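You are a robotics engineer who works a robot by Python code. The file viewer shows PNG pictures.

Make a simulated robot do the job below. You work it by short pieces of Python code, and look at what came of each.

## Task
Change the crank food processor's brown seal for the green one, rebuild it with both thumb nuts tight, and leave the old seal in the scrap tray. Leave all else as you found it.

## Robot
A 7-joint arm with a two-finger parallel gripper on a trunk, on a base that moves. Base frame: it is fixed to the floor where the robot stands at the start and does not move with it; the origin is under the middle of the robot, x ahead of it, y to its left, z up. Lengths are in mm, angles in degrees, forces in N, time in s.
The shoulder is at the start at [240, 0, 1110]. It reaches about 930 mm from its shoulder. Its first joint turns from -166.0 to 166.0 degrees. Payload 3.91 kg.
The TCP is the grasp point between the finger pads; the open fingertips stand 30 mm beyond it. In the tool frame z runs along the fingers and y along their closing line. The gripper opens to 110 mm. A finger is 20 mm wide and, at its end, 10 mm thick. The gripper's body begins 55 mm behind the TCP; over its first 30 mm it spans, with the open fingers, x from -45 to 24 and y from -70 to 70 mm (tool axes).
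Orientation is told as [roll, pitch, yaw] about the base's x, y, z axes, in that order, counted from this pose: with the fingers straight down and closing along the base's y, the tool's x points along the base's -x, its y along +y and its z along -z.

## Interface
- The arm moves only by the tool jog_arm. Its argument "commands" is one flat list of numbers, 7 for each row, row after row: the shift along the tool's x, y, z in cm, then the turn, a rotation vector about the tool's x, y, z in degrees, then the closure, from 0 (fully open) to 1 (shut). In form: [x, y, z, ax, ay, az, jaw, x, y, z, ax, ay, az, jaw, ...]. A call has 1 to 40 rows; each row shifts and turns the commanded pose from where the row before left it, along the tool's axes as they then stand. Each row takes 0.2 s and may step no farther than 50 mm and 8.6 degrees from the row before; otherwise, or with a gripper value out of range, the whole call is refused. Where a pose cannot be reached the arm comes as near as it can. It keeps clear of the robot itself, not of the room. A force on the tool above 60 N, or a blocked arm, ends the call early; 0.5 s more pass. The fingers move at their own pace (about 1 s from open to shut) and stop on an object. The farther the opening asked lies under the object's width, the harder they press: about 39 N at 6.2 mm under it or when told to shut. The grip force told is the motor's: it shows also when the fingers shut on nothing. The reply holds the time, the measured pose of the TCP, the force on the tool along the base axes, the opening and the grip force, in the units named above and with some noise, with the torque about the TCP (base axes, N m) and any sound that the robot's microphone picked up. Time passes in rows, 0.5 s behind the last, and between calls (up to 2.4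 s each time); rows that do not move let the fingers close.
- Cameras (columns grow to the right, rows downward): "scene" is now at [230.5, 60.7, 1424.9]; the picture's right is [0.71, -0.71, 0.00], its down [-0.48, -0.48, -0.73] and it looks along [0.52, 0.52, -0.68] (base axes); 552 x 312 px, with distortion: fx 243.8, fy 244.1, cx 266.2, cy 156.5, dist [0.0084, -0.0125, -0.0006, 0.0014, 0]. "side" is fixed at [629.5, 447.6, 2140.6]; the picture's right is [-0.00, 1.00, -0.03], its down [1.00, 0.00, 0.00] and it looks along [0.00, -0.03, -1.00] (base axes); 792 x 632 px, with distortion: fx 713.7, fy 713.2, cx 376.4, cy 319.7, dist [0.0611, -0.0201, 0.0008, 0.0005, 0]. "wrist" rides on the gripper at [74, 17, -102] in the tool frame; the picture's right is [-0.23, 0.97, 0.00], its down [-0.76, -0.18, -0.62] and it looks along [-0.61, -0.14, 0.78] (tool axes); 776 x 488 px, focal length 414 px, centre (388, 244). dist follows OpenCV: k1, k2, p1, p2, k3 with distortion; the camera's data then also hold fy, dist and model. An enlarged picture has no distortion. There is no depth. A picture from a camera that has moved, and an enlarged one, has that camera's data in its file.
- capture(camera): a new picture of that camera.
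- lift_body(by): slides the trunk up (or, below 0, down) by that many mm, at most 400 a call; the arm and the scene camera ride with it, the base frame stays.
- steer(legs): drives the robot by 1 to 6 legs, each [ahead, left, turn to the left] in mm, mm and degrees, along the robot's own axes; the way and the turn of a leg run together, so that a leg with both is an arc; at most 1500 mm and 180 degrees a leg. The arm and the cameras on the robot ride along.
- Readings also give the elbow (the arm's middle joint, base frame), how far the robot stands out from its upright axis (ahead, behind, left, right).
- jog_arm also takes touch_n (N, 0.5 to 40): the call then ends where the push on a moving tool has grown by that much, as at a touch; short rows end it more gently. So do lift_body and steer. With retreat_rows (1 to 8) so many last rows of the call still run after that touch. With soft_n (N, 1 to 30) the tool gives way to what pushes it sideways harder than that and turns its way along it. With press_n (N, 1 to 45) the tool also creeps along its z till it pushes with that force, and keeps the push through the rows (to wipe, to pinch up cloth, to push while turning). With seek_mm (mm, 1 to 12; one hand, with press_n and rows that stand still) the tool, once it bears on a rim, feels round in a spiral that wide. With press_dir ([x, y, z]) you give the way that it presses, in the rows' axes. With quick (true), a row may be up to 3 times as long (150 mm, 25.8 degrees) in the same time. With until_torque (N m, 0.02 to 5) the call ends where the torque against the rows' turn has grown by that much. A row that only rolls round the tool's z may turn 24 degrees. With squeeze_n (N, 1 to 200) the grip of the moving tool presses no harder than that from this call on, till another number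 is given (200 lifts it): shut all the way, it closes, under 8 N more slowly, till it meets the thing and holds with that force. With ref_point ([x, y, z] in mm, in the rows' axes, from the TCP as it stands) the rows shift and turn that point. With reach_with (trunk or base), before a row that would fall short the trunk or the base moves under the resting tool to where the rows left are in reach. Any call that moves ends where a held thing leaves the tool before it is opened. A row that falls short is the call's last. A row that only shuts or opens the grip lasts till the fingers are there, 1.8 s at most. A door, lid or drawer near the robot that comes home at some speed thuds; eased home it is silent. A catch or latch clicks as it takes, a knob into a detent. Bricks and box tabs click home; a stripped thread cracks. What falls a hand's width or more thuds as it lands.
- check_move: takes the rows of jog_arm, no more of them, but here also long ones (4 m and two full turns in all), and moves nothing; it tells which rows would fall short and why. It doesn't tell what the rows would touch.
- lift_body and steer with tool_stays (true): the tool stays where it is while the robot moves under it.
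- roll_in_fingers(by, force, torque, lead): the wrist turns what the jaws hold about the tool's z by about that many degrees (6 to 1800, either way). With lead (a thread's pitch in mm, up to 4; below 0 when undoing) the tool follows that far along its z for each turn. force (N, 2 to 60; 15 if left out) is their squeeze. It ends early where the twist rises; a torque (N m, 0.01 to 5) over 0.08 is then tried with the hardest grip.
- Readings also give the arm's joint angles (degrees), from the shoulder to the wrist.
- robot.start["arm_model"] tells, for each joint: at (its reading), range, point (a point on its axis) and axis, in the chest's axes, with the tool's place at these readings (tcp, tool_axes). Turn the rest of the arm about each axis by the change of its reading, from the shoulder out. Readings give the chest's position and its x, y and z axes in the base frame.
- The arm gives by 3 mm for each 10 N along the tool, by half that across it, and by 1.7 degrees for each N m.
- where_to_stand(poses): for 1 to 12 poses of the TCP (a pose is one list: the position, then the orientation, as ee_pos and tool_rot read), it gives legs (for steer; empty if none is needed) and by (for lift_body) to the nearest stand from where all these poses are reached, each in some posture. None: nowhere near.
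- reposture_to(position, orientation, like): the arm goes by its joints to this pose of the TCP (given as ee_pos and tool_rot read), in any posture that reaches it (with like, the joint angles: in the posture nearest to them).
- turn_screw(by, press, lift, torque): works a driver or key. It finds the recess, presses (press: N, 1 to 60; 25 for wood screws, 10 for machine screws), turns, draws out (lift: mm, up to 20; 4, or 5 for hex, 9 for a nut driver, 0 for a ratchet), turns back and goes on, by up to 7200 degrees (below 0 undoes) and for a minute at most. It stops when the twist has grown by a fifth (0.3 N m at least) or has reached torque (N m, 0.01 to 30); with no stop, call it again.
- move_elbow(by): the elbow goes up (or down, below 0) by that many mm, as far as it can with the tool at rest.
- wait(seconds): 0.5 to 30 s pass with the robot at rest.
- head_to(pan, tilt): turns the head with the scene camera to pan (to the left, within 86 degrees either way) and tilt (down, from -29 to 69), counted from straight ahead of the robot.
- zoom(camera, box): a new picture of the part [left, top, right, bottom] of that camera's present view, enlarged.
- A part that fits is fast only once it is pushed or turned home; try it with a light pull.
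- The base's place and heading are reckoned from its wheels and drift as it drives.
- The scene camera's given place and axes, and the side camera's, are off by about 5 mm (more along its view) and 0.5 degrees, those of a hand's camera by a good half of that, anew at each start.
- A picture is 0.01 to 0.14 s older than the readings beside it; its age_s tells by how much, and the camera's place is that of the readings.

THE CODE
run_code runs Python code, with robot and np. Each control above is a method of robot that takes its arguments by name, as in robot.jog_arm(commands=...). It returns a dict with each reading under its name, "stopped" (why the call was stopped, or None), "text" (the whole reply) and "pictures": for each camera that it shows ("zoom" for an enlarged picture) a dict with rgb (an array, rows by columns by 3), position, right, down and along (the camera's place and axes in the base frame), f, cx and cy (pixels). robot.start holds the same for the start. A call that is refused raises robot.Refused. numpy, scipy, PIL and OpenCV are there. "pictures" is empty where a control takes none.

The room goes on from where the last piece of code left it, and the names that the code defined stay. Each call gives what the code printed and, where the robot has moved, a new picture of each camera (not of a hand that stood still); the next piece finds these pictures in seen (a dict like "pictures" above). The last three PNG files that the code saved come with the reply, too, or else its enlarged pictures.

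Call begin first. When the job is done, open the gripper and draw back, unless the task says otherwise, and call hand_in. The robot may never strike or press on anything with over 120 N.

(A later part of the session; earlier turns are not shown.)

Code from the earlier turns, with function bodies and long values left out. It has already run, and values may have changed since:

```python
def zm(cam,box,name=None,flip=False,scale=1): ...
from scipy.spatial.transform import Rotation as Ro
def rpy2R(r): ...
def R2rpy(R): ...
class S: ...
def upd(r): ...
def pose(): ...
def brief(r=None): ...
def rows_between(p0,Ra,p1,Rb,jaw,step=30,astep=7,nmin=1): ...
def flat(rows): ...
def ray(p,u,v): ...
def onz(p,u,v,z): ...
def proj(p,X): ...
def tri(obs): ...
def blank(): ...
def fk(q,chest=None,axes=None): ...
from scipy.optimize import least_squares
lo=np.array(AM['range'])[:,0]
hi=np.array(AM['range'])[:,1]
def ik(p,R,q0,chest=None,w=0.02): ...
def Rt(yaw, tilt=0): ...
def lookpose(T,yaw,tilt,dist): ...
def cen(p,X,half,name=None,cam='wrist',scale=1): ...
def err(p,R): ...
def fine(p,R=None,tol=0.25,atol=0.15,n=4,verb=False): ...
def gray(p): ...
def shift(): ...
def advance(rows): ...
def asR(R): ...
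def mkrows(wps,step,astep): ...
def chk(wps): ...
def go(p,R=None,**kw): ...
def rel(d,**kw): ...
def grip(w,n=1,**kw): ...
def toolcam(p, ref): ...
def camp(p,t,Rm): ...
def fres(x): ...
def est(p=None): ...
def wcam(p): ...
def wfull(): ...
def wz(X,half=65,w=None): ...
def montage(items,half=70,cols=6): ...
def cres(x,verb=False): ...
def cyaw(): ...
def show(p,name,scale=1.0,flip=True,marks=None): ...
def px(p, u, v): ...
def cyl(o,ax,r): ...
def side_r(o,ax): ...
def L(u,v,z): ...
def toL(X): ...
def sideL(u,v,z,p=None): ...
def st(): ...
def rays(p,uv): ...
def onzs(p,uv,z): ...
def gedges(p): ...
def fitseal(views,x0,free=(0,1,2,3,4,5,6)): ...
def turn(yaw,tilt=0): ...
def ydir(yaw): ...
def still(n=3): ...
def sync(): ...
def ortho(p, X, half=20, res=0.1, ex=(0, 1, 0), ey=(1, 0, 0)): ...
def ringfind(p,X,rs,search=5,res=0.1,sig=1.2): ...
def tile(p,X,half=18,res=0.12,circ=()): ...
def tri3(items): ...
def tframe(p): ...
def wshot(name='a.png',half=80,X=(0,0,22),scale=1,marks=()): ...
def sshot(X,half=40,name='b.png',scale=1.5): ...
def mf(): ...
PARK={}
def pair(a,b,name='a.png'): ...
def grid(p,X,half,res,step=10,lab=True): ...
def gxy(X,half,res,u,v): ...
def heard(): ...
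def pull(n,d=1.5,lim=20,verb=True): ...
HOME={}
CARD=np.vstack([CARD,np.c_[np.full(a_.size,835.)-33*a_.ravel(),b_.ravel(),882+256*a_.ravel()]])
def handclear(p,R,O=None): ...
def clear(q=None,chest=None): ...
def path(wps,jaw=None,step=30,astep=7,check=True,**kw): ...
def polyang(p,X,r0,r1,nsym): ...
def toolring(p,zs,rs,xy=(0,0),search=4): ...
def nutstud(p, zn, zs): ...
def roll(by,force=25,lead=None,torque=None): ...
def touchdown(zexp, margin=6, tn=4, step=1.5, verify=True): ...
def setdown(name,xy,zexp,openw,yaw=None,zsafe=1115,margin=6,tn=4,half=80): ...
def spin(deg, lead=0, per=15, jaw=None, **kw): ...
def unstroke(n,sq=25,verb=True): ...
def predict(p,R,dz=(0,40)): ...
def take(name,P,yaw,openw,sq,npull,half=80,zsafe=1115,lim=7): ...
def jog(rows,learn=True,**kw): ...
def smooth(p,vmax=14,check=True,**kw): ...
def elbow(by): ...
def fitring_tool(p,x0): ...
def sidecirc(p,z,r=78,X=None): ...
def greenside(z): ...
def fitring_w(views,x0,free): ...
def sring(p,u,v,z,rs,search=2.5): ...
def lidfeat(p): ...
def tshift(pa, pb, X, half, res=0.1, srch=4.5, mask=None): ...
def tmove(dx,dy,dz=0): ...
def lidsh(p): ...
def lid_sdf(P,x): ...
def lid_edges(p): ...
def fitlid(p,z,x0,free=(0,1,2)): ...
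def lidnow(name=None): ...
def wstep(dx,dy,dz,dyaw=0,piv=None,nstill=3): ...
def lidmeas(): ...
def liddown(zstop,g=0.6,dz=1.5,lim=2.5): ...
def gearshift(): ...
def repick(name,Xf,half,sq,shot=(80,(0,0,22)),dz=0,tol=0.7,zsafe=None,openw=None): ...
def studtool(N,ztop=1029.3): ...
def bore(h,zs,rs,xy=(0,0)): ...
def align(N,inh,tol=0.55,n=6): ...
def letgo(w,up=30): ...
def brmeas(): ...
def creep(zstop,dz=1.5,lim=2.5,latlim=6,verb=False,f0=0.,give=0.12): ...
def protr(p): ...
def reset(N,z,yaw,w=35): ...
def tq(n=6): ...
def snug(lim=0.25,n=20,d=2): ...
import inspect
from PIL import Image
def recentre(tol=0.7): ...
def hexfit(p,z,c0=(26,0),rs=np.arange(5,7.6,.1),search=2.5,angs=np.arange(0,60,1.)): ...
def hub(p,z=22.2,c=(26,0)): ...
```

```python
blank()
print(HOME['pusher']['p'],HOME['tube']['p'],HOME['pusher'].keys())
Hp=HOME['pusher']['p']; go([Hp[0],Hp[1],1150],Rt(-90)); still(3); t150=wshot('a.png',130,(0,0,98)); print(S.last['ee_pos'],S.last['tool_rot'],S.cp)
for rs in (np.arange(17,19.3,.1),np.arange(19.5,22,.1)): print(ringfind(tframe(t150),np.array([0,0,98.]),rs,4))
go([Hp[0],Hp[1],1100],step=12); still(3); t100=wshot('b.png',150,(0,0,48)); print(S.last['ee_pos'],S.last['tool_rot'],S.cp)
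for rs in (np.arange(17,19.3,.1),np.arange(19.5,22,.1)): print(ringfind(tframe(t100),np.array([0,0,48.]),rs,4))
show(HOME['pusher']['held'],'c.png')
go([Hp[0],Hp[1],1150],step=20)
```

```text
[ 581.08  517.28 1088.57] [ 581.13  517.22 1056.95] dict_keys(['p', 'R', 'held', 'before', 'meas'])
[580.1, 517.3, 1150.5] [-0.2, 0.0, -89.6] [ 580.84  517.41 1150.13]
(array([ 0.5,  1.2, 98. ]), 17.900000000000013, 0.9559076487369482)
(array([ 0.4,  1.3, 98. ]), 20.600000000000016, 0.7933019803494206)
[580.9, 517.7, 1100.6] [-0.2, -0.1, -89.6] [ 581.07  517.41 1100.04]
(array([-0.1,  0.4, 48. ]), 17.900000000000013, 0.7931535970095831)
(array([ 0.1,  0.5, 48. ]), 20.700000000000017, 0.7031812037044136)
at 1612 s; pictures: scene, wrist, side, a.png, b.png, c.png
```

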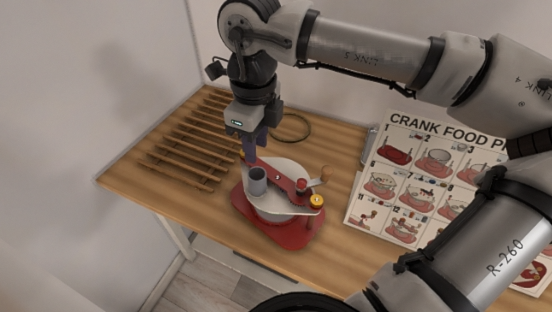

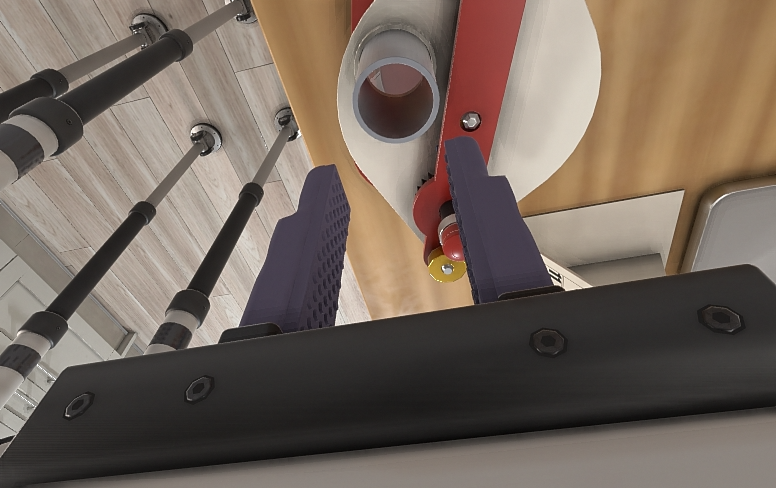

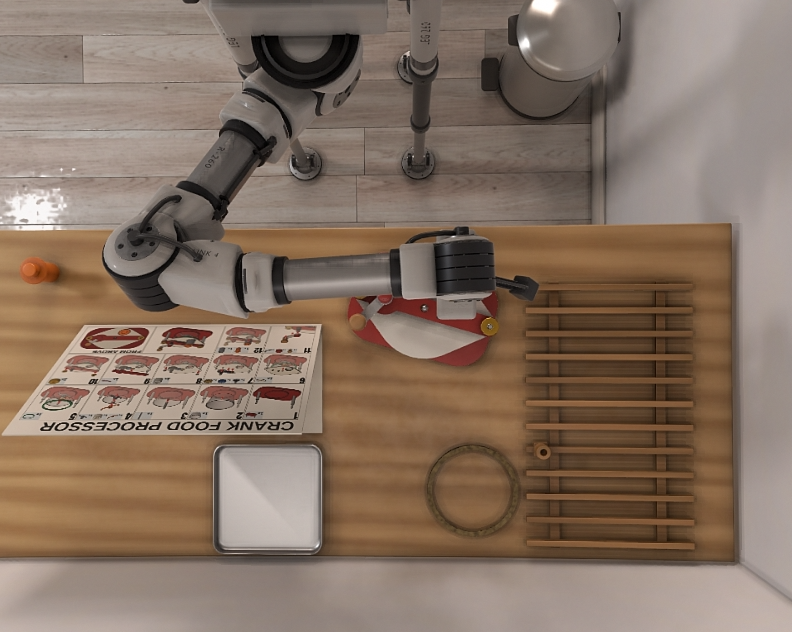

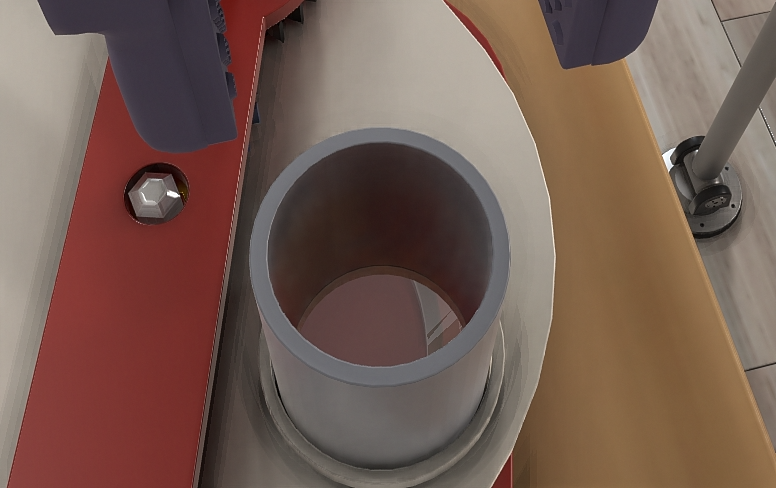

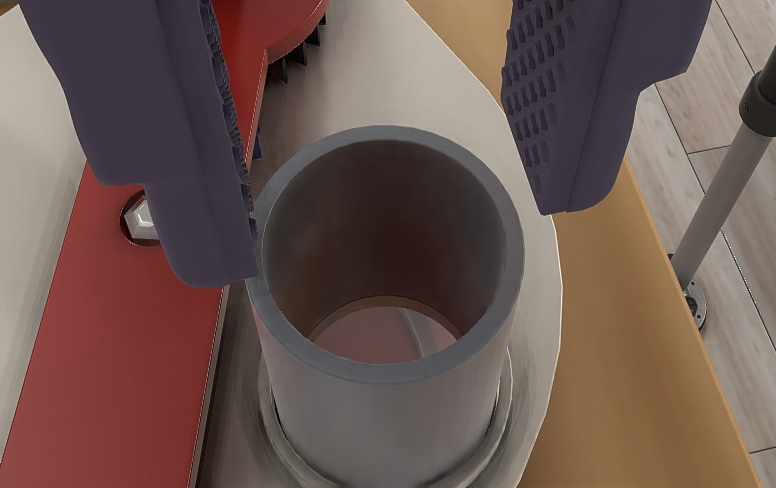

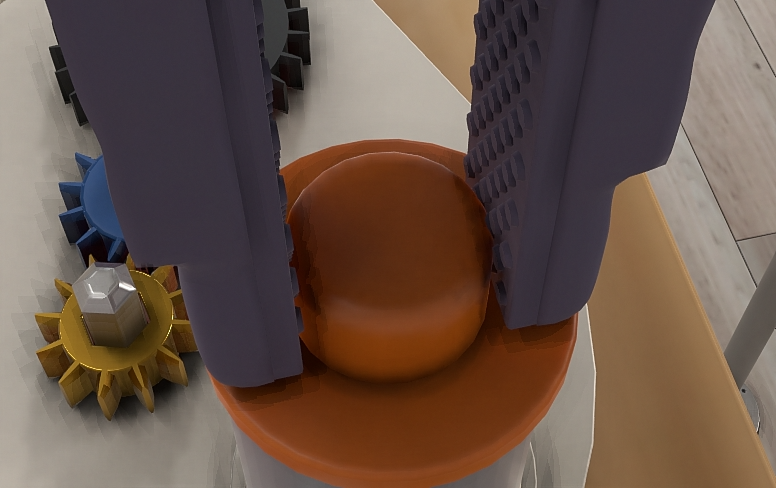

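```python
blank()
go([555,330,1150],Rt(-90)); go([555,-175,1150]); print(clear())
pp,zgp=repick('pusher',(0,0,33),20,25,shot=(130,(0,0,22)))
print(S.last['joint angles'],S.last['grip_width'],clear(),mf())
A=ortho(tframe(HOME['pusher']['held']),np.array([2,0,33.]),26,.07); B=ortho(tframe(pp),np.array([2,0,33.]),26,.07)
Image.fromarray(np.hstack([A,B])).save('b.png')
for p in (HOME['pusher']['held'],PARK['pusher']['held'],pp): print(ringfind(tframe(p),np.array([0,0,33.]),np.arange(20,23.5,.1),3))
```

```text
[239, 277]
  pick offset (array([2. , 0.6]), 0.67) [555.2, -173.5, 974.2]
  pick offset (array([0.7, 0.1]), 0.72) [554.5, -173.1, 974.0]
  pick offset (array([-0.1, -0.1]), 0.74) [554.4, -172.5, 974.5]
grip 21.9 [554.4, -172.5, 974.5] [-0.11  0.19  0.01]
[106.0, 95.9, -88.2, 86.9, -84.3, 92.3, -108.7] 21.9 [166, 277] [ 0.2  0.8 -0.9]
(array([ 0.8,  0.4, 33. ]), 22.80000000000004, 0.4881213981145389)
(array([-0.3, -0.2, 33. ]), 22.00000000000003, 0.4016724426311524)
(array([-1.3,  0. , 33. ]), 21.800000000000026, 0.40041633856488235)
at 1629 s; pictures: scene, wrist, side, z.png, b.png
```

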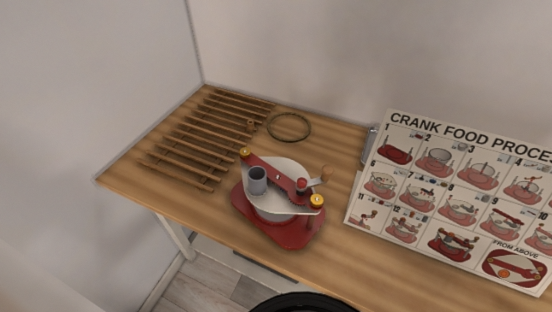

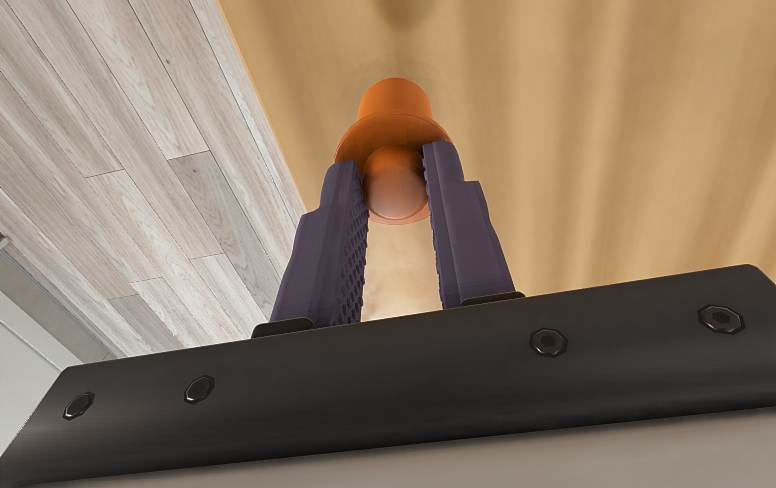

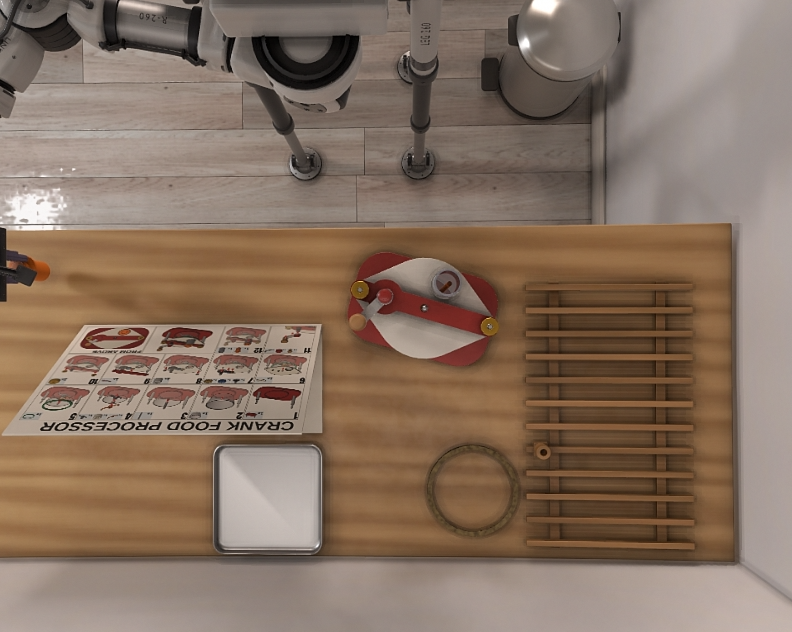

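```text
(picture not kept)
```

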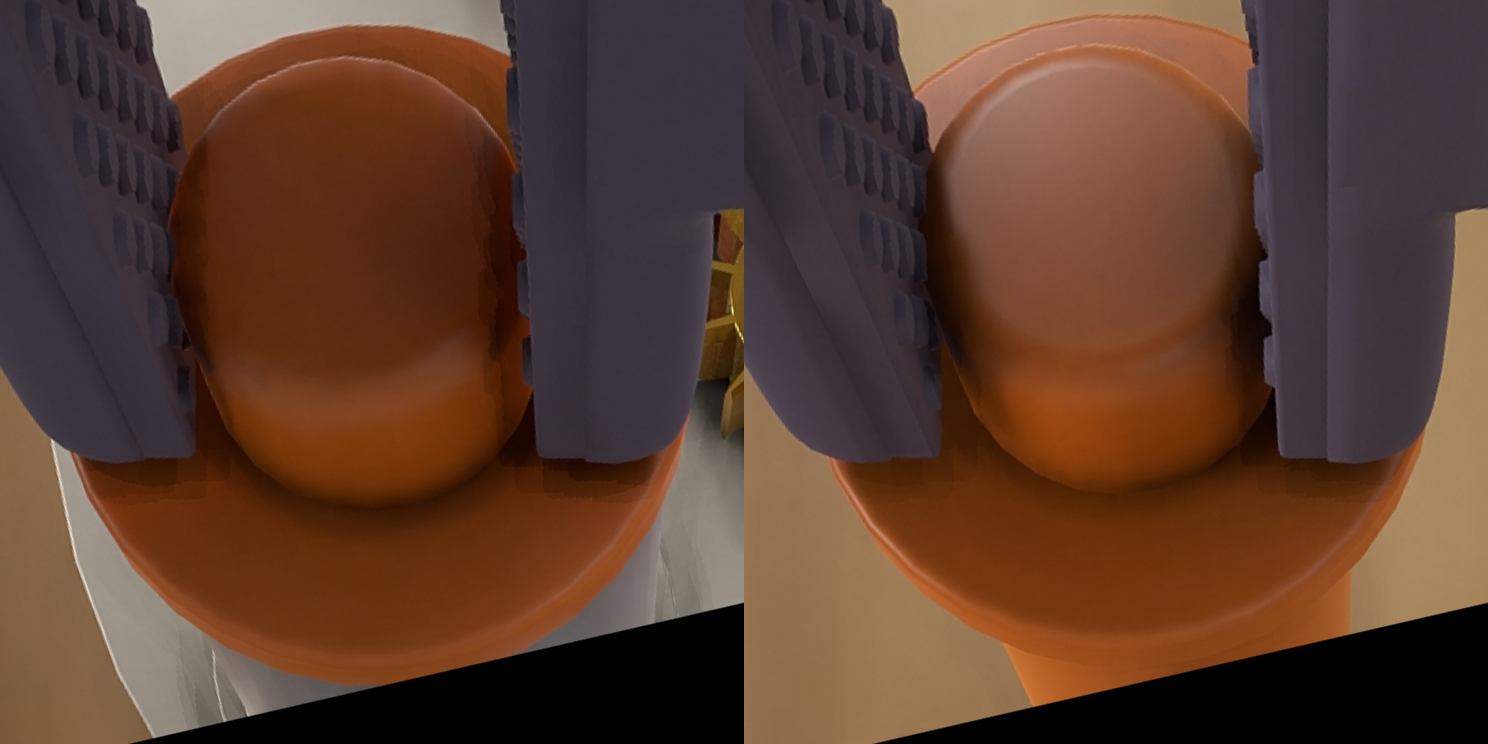

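```python
blank()
pb=wshot(None,110,(0,0,90))
go([S.cp[0],S.cp[1],1190],step=25); go([555,330,1190],Rt(-90)); go([Hp[0],Hp[1],1190]); go([Hp[0],Hp[1],1165],step=10); go([Hp[0],Hp[1],1155],step=3,touch_n=5); still(3); print(S.ok,S.last['ee_pos'],S.last['tool_rot'],mf())
a=wshot('a.png',110,(0,0,95))
A=ortho(tframe(pb),np.array([2,0,94.]),26,.07); B=ortho(tframe(a),np.array([2,0,103.]),26,.07)
Image.fromarray(np.hstack([A,B])).save('b.png')
print(ringfind(tframe(pb),np.array([0,0,94.]),np.arange(16,18.5,.1),3))
for rs in ([17.8,17.9,18.0],[20.6,20.7]): print(ringfind(tframe(a),np.array([0,0,103.]),rs,3))
```

```text
True [580.4, 516.1, 1153.3] [0.3, 0.0, -90.0] [-0.02 -0.15 -0.12]
(array([-3.,  0., 94.]), 17.100000000000016, 0.4408671571129034)
(array([  0.8,   0.3, 103. ]), 18.0, 0.3822111953650759)
(array([  1.1,   0.4, 103. ]), 20.7, 0.43442179478233844)
at 1639 s; pictures: scene, wrist, side, z.png, a.png, b.png
```

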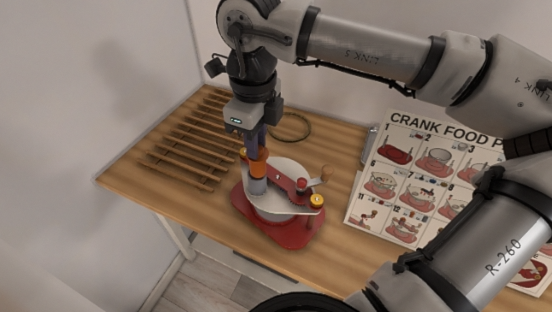

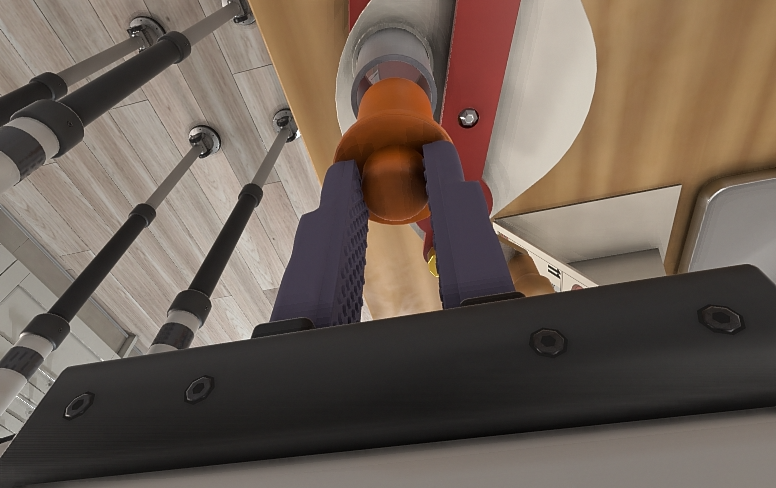

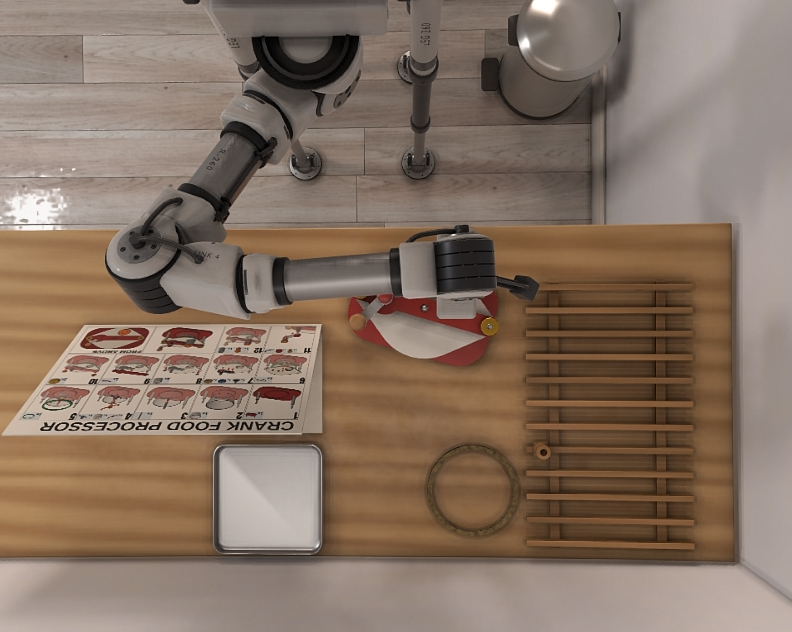

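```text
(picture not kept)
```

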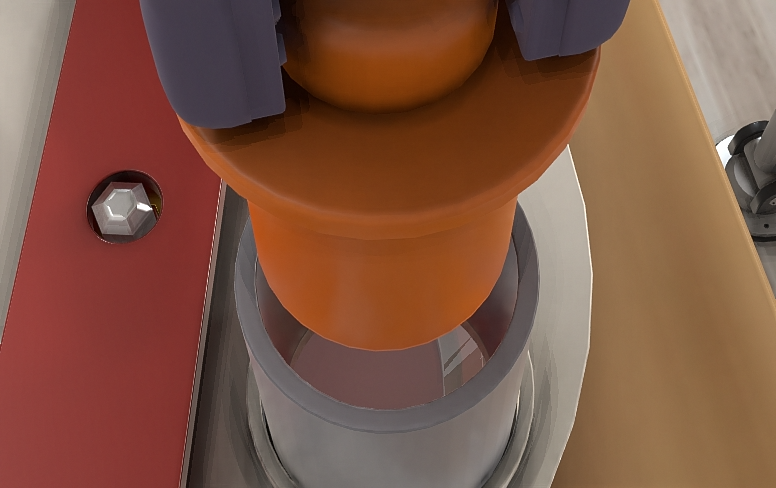

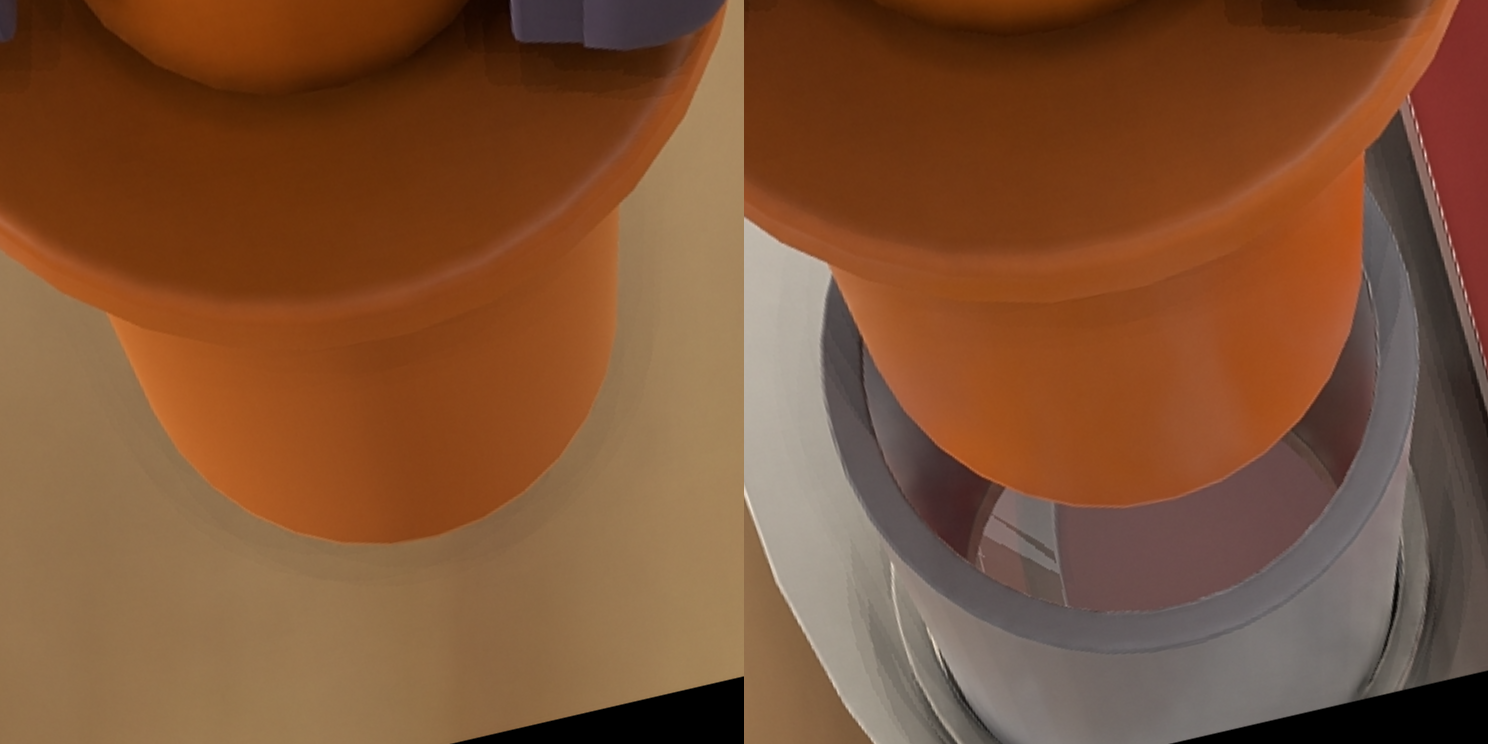

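```python
blank()
tmove(2.5,0.3,0); tmove(0,0,3); tmove(0,0,2.5); print(S.last['ee_pos'],mf())
a=wshot('a.png',110,(0,0,95))
B=ortho(tframe(a),np.array([2,0,96.]),26,.06)
Image.fromarray(B).save('b.png')
print(ringfind(tframe(a),np.array([-2,0,94.]),np.arange(16.5,17.6,.1),3))
for rs in ([17.8,17.9,18.0],[20.6,20.7]): print(ringfind(tframe(a),np.array([-2,0,97.]),rs,3))
```

```text
[579.5, 519.6, 1149.4] [-0.04  0.27 -0.26]
(array([-3.1,  0. , 94. ]), 17.20000000000001, 0.4875176220654698)
(array([-4.7, -0.3, 97. ]), 17.8, 0.4485899363292143)
(array([-1.6,  0. , 97. ]), 20.7, 0.48564777667678316)
at 1642 s; pictures: scene, wrist, side, z.png, a.png, b.png
```

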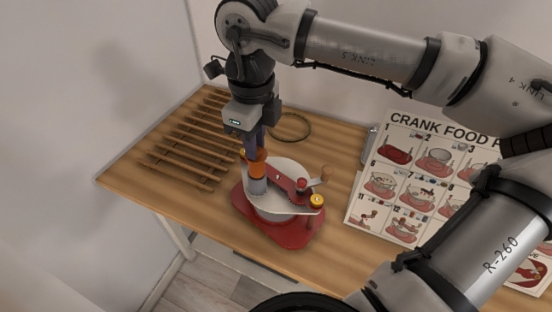

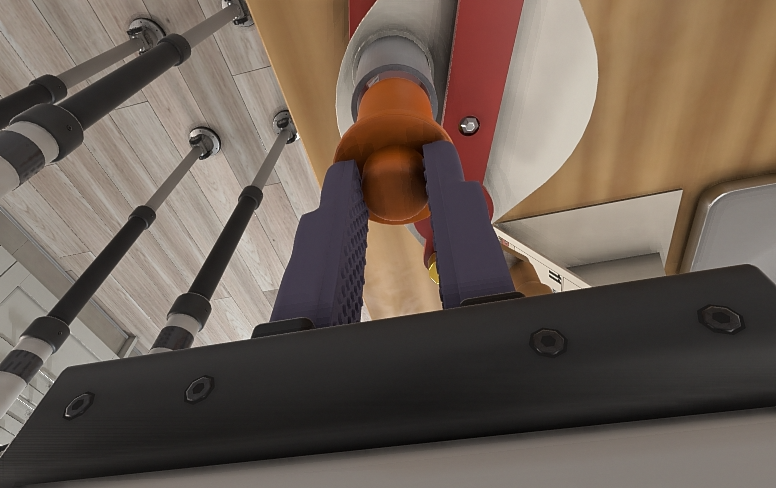

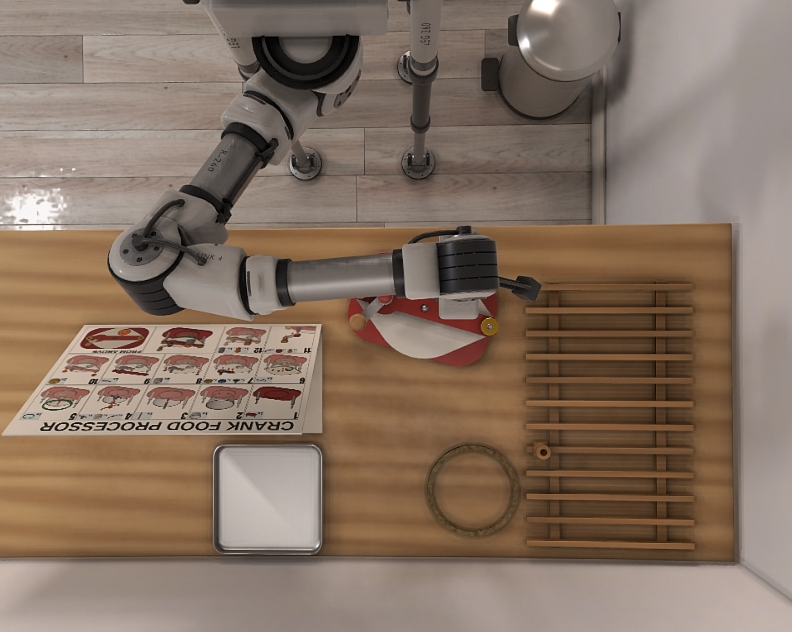

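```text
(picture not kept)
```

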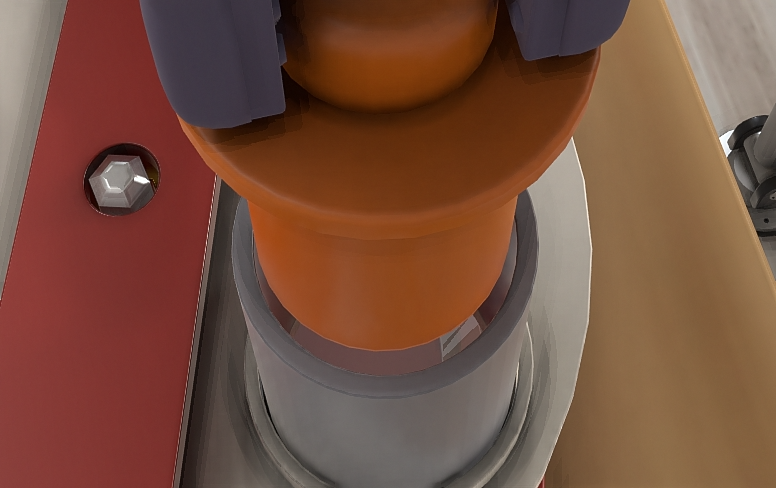

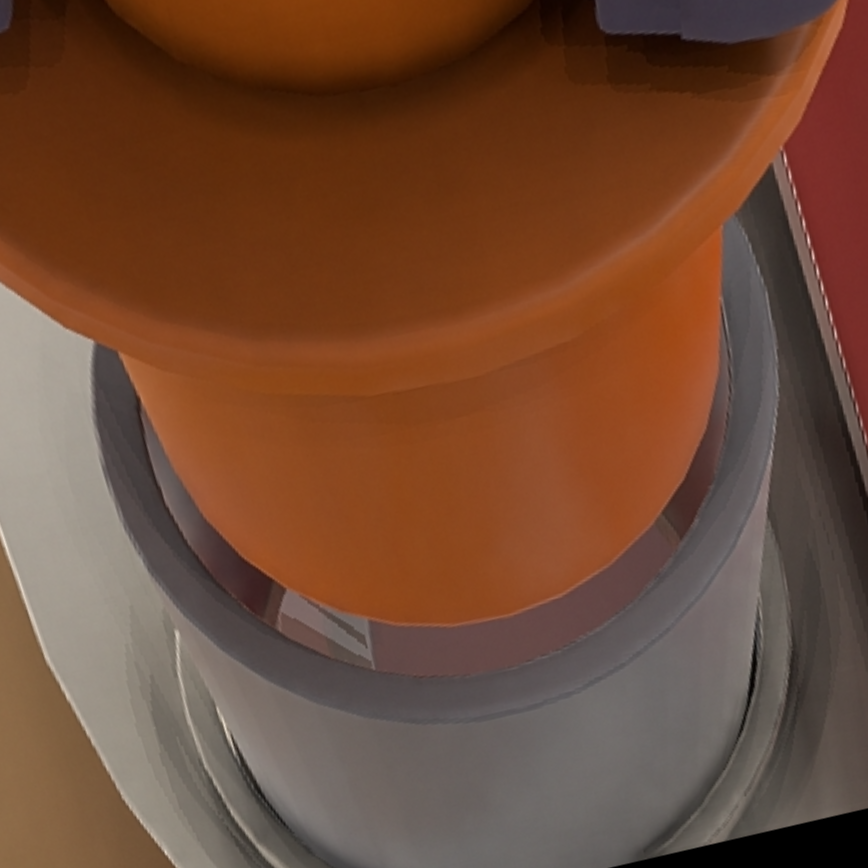

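```python
blank()
tmove(0.6,0,0)
b=creep(1136,dz=1.5,lim=2.5,verb=True,f0=-0.2)
a=wshot('a.png',110,(0,0,85))
```

```text
[581.1, 520.1, 1148.4] [ 0.04  0.04 -0.02] []
    [580.7, 519.4, 1146.0] [-0.12 -0.15 -0.46] []
    [580.9, 519.1, 1144.6] [-0.07  0.28 -0.61] []
    [580.4, 519.7, 1143.2] [-0.19 -0.26 -0.58] []
    [580.2, 519.6, 1141.3] [ 0.08 -0.29 -0.51] []
    [582.7, 520.0, 1139.4] [-0.15  0.11 -0.24] []
    [580.9, 520.3, 1139.6] [ 0.07  0.07 -0.34] []
    [580.5, 520.1, 1136.5] [ 0.05 -0.15 -0.48] []
    [581.0, 520.7, 1135.8] [-0.19 -0.26 -0.04] []
at 1650 s; pictures: scene, wrist, side, z.png, a.png
```

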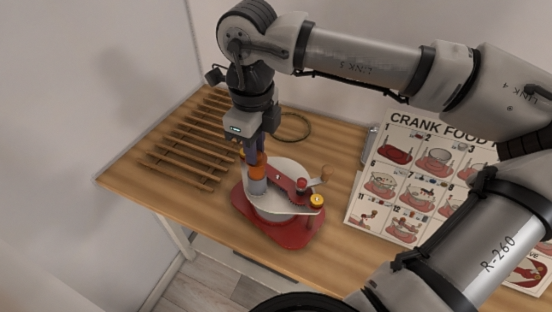

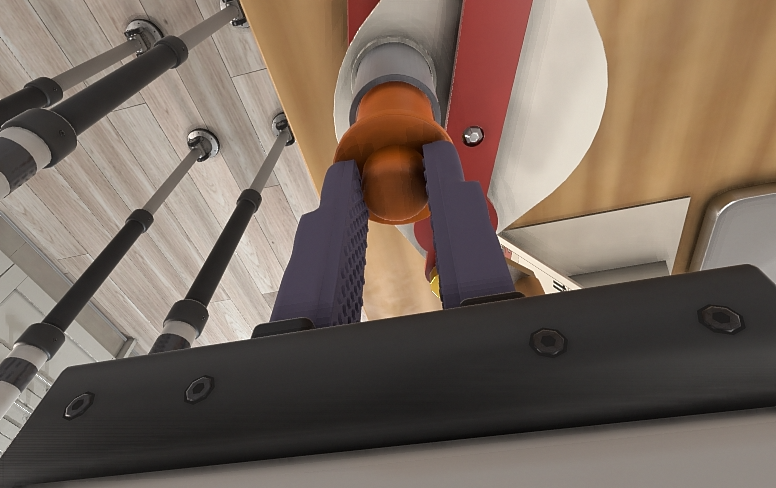

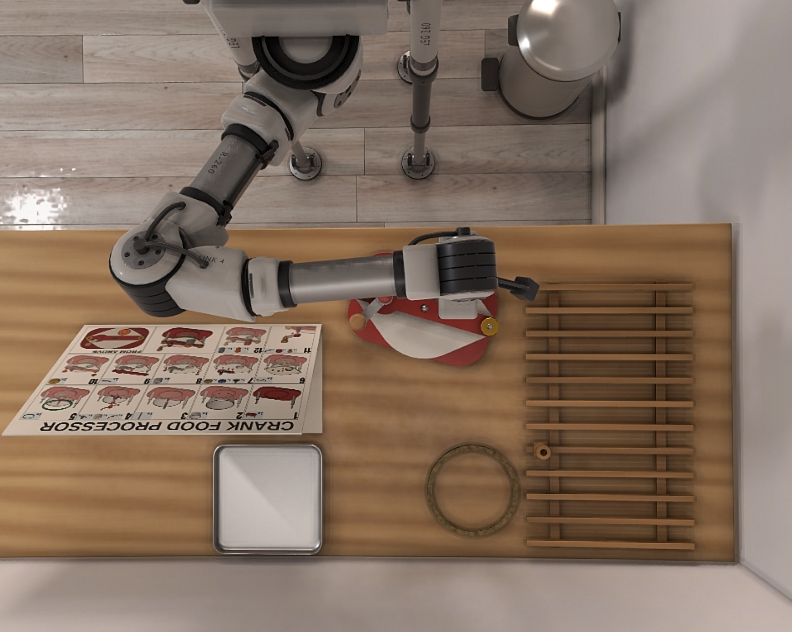

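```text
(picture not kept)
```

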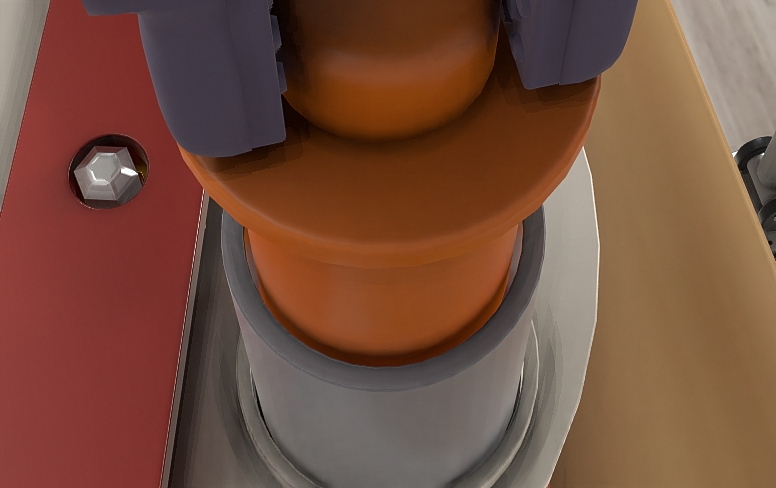

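```python
blank()
wstep(0,-0.7,-2)
b=creep(1096,dz=3,lim=2.5,verb=True,f0=-0.3)
if not b: b=creep(1084,dz=1,lim=2.2,verb=True,f0=-0.3)
a=wshot('a.png',130,(0,0,22))
```

```text
[579.7, 520.4, 1130.1] [-0.15 -0.09 -0.41] []
    [579.9, 520.0, 1127.8] [-0.55  0.49 -0.4 ] []
    [580.3, 519.2, 1125.2] [ 0.52  0.13 -0.18] []
    [581.3, 519.3, 1120.7] [ 0.28  1.05 -0.13] []
    [581.4, 519.7, 1118.9] [-0.01  0.01 -0.47] []
    [582.0, 520.6, 1115.1] [ 0.12  0.25 -0.6 ] []
    [582.6, 519.8, 1112.5] [-0.15  0.13 -0.47] []
    [580.1, 520.5, 1109.1] [-0.02 -0.04  0.17] []
    [580.3, 519.9, 1107.5] [ 0.05 -0.03 -0.9 ] []
    [580.9, 520.2, 1103.8] [-0.09  0.   -0.47] []
    [581.0, 519.5, 1100.6] [ 0.31  0.14 -0.51] []
    [581.2, 520.5, 1098.5] [-0.24 -0.22 -0.57] []
    [580.5, 520.3, 1096.5] [-0.05  0.05 -0.53] []
    [581.6, 518.3, 1094.3] [ 0.31  0.58 -0.09] []
    [580.2, 519.8, 1093.4] [-0.03  0.09 -0.21] []
    [580.1, 519.2, 1092.0] [ 0.07  0.22 -0.57] []
    [580.1, 519.3, 1091.5] [0.49 0.36 1.33] []
    [581.1, 518.8, 1091.6] [ 0.19 -0.17  2.77] []
  bears [581.1, 518.8, 1091.6] [ 0.19 -0.17  2.77] [-0.06, 0.02, -0.04]
at 1668 s; pictures: scene, wrist, side, z.png, a.png
```

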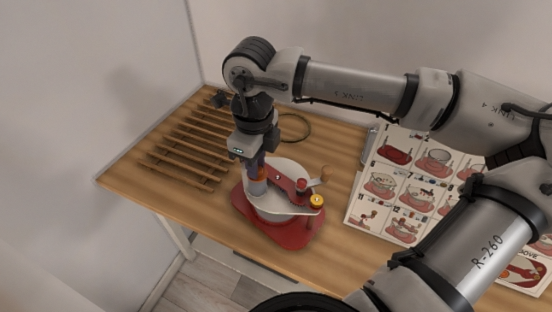

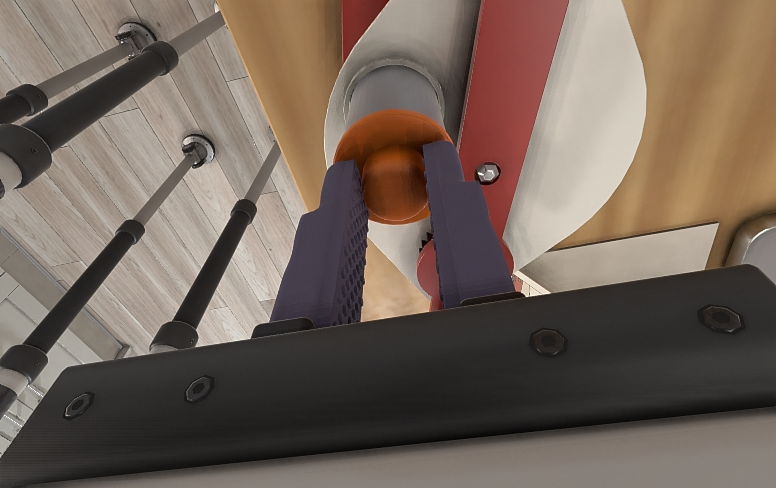

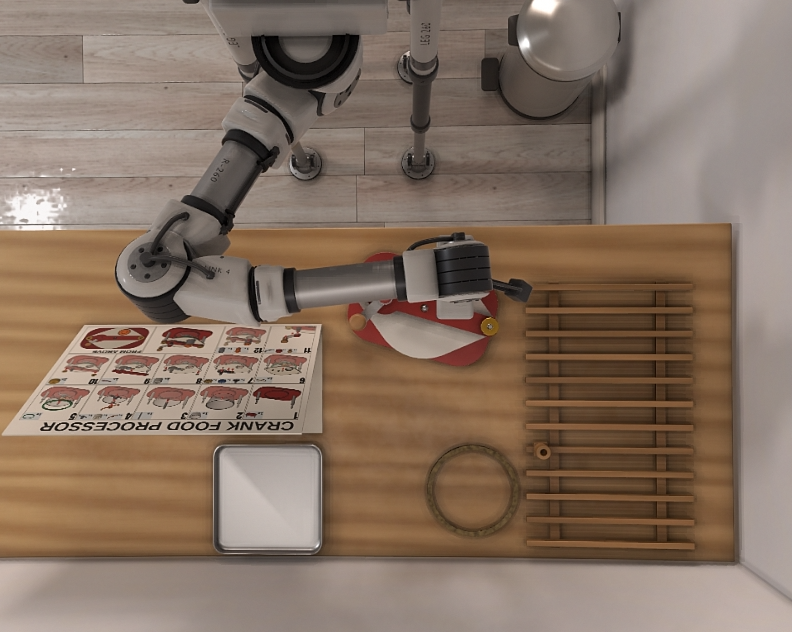

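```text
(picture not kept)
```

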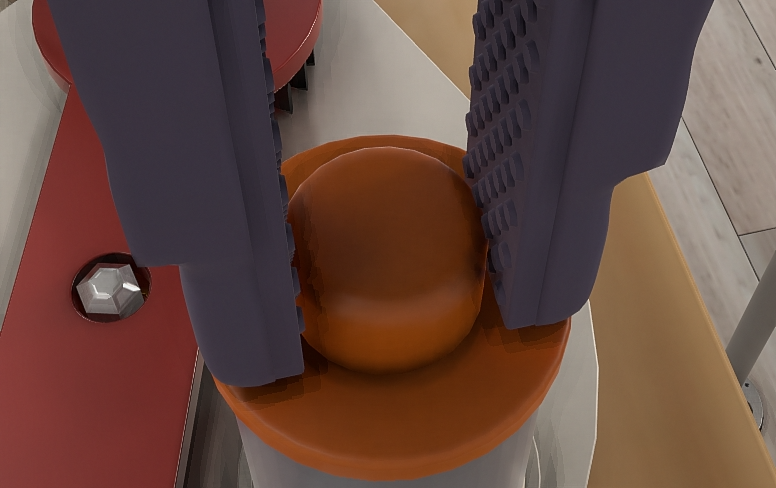

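```python
blank()
jog([[0,0,-.06,0,0,0,S.jaw]],learn=False); grip(38); still(2); sync(); go(Hp,Rt(-90),step=2,touch_n=6); still(3); print(S.ok,S.last['ee_pos'],HOME['pusher']['meas'][0])
a=wshot(None,130,(0,0,22)); pair(HOME['pusher']['before'],a)
print(tshift(HOME['pusher']['before'],a,(0,0,33),20),tshift(HOME['pusher']['before'],a,(0,30,68),6))
rel([0,0,20],step=5); go([S.cp[0],S.cp[1],1160],step=20)
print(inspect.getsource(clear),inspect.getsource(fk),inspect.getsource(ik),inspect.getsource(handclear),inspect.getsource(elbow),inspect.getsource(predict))
```

```text
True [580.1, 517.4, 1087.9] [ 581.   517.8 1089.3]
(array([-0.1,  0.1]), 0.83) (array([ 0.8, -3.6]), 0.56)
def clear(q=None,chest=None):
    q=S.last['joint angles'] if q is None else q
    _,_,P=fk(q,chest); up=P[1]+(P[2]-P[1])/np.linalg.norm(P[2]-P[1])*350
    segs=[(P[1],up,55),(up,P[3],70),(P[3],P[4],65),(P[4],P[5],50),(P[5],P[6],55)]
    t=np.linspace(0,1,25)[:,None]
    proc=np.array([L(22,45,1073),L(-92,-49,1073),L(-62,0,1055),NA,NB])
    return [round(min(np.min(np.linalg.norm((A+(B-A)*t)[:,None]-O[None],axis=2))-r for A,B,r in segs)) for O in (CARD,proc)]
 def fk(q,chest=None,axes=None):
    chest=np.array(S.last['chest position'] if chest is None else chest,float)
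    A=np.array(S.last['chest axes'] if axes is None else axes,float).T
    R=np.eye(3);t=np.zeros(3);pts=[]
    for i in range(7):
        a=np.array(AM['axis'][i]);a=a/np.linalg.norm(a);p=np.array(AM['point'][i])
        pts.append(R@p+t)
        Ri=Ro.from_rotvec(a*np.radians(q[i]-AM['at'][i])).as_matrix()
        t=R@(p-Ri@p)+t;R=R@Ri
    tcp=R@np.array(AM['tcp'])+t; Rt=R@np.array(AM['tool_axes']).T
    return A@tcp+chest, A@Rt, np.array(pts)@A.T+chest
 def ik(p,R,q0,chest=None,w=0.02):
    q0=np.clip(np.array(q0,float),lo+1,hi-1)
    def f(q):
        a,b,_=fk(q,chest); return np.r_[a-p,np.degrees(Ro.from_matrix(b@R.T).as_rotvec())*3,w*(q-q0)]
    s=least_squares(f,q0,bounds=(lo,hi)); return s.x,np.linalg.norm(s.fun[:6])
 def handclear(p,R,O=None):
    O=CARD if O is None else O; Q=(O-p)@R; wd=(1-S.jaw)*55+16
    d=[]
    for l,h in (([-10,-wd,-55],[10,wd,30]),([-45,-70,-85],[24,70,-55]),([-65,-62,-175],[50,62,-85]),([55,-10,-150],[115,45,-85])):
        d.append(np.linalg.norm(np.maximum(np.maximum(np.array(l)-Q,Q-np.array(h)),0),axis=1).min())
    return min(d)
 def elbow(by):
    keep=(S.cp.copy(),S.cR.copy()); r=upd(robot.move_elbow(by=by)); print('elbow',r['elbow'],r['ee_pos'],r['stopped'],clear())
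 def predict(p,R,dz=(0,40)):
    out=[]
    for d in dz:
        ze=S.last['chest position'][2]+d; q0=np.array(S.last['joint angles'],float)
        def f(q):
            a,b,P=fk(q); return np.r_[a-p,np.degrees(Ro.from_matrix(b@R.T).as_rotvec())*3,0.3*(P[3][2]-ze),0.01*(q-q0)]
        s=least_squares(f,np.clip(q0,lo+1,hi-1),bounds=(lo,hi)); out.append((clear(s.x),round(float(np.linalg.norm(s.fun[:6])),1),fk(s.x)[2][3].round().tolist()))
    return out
at 1673 s; pictures: scene, wrist, side, z.png, a.png
```

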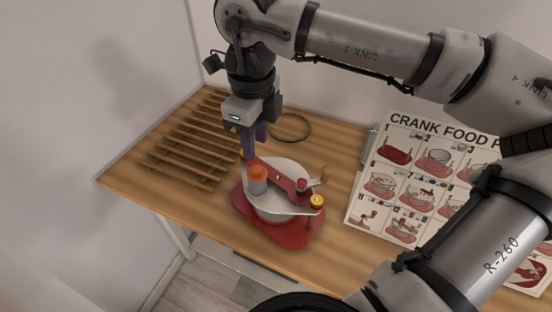

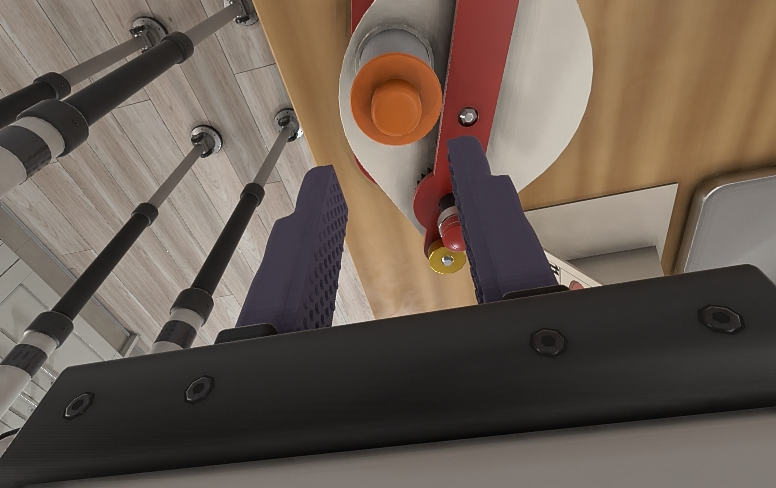

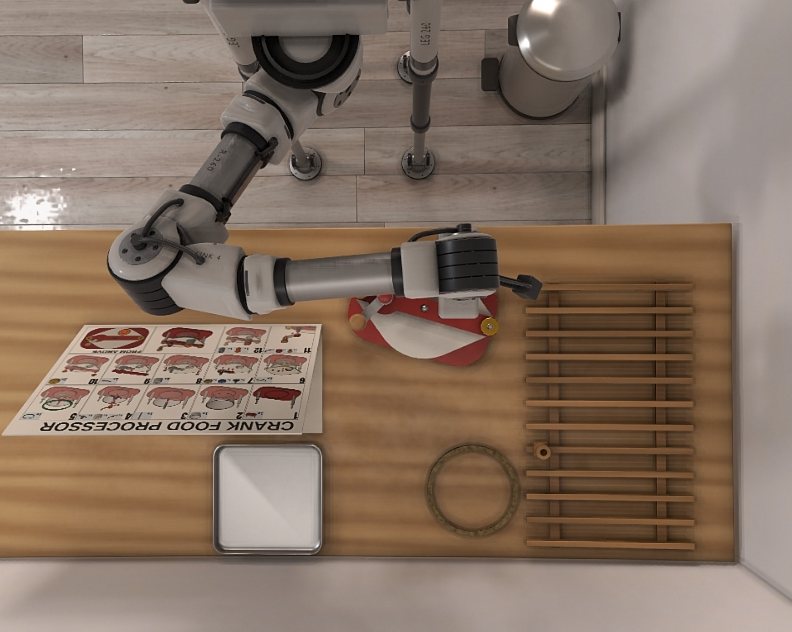

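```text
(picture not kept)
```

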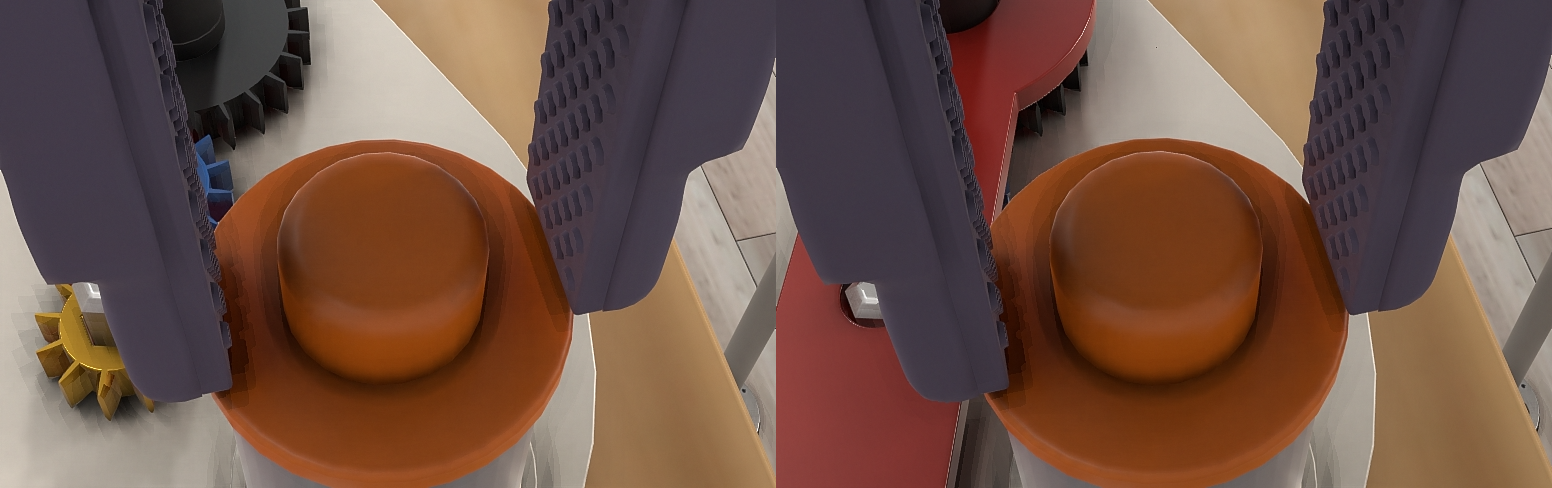

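```python
blank()
print(S.last['chest position'],S.last['joint angles'],S.last['elbow'],S.last['trunk travel left (down, up)'],S.last['robot x, y, heading'],S.last['stands out'])
p,R,P=fk(S.last['joint angles']); print(p.round(),P.round(),lo,hi)
print(CARD.min(0),CARD.max(0),len(CARD))
ch0=np.array(S.last['chest position'],float)
def solve(p,R,ch,ze,q0):
    def f(q):
        a,b,P=fk(q,ch); return np.r_[a-p,np.degrees(Ro.from_matrix(b@R.T).as_rotvec())*3,0.1*(P[3][2]-ze),0.005*(q-q0)]
    s=least_squares(f,np.clip(q0,lo+1,hi-1),bounds=(lo,hi)); return s.x,np.linalg.norm(s.fun[:6])
q0=np.array(S.last['joint angles'],float)
for dz in (0,100,200,300):
  for de in (0,80,160):
    ch=ch0+[0,0,dz]; q,e=solve(np.array([904,268,915.]),Rt(-137),ch,ch[2]+de,q0); P=fk(q,ch)[2]
    print(dz,de,round(e,1),clear(q,ch),q.round(),P[3].round(),P[5].round(),P[6].round())
z=robot.zoom(camera='side',box=[190,400,410,575])['pictures']['zoom']; Image.fromarray(z['rgb']).save('a.png'); zt=z
```

```text
[189.7, 330.6, 1161.2] [36.3, 111.1, -65.6, 124.0, -59.1, 96.8, 4.4] [577.2, 159.3, 1304.3] [-677.0, 6.0] [51.2, 327.8, 0.5] [607.0, 340.0, 340.0, 340.0]
[ 580.  518. 1160.] [[ 290.  331. 1261.]
 [ 290.  331. 1161.]
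 [ 371.  271. 1200.]
 [ 576.  162. 1304.]
 [ 597.  276. 1336.]
 [ 579.  518. 1365.]
 [ 579.  518. 1295.]] [-164.  -66. -147.    2. -164. -115. -172.] [164. 124. 147. 147. 164. 115. 172.]
[ 644. -116.  882.] [ 835.  313. 1138.] 2816
0 0 0.0 [-45, 192] [ 43.  91. -97.  74. -87.  83. -12.] [ 579.  114. 1161.] [ 904.  268. 1120.] [ 904.  268. 1050.]
0 80 0.0 [-24, 198] [  38.  106. -119.   74.  -65.   68.  -16.] [ 587.  142. 1241.] [ 904.  268. 1120.] [ 904.  268. 1050.]
0 160 0.2 [-4, 194] [  25.  118. -147.   74.  -36.   55.  -28.] [ 598.  208. 1305.] [ 904.  268. 1120.] [ 904.  268. 1050.]
100 0 0.0 [-19, 203] [  37.   93. -117.   69.  -77.   66.  -14.] [ 597.  140. 1261.] [ 904.  268. 1120.] [ 904.  268. 1050.]
100 80 0.1 [5, 207] [  24.  106. -147.   69.  -43.   49.  -25.] [ 620.  203. 1335.] [ 904.  268. 1120.] [ 904.  268. 1050.]
100 160 1.2 [5, 207] [  25.  107. -147.   69.  -44.   49.  -25.] [ 619.  202. 1336.] [ 903.  268. 1121.] [ 903.  268. 1051.]
200 0 0.2 [9, 211] [  23.   93. -147.   58.  -48.   47.  -26.] [ 631.  211. 1350.] [ 904.  268. 1120.] [ 904.  268. 1050.]
200 80 1.3 [9, 211] [  23.   93. -147.   59.  -49.   46.  -25.] [ 630.  210. 1352.] [ 902.  268. 1121.] [ 903.  268. 1051.]
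200 160 2.5 [9, 211] [  23.   94. -147.   60.  -49.   46.  -25.] [ 630.  209. 1354.] [ 901.  268. 1122.] [ 902.  268. 1052.]
300 0 2.4 [7, 202] [  18.   77. -147.   39.  -47.   46.  -32.] [ 623.  244. 1352.] [ 901.  268. 1121.] [ 902.  268. 1051.]
300 80 3.9 [7, 203] [  18.   78. -147.   40.  -48.   45.  -32.] [ 624.  241. 1355.] [ 899.  268. 1122.] [ 900.  268. 1052.]
300 160 5.3 [7, 204] [  19.   78. -147.   42.  -49.   45.  -31.] [ 624.  239. 1358.] [ 897.  269. 1123.] [ 899.  269. 1053.]
at 1673 s; pictures: z.png, a.png
```

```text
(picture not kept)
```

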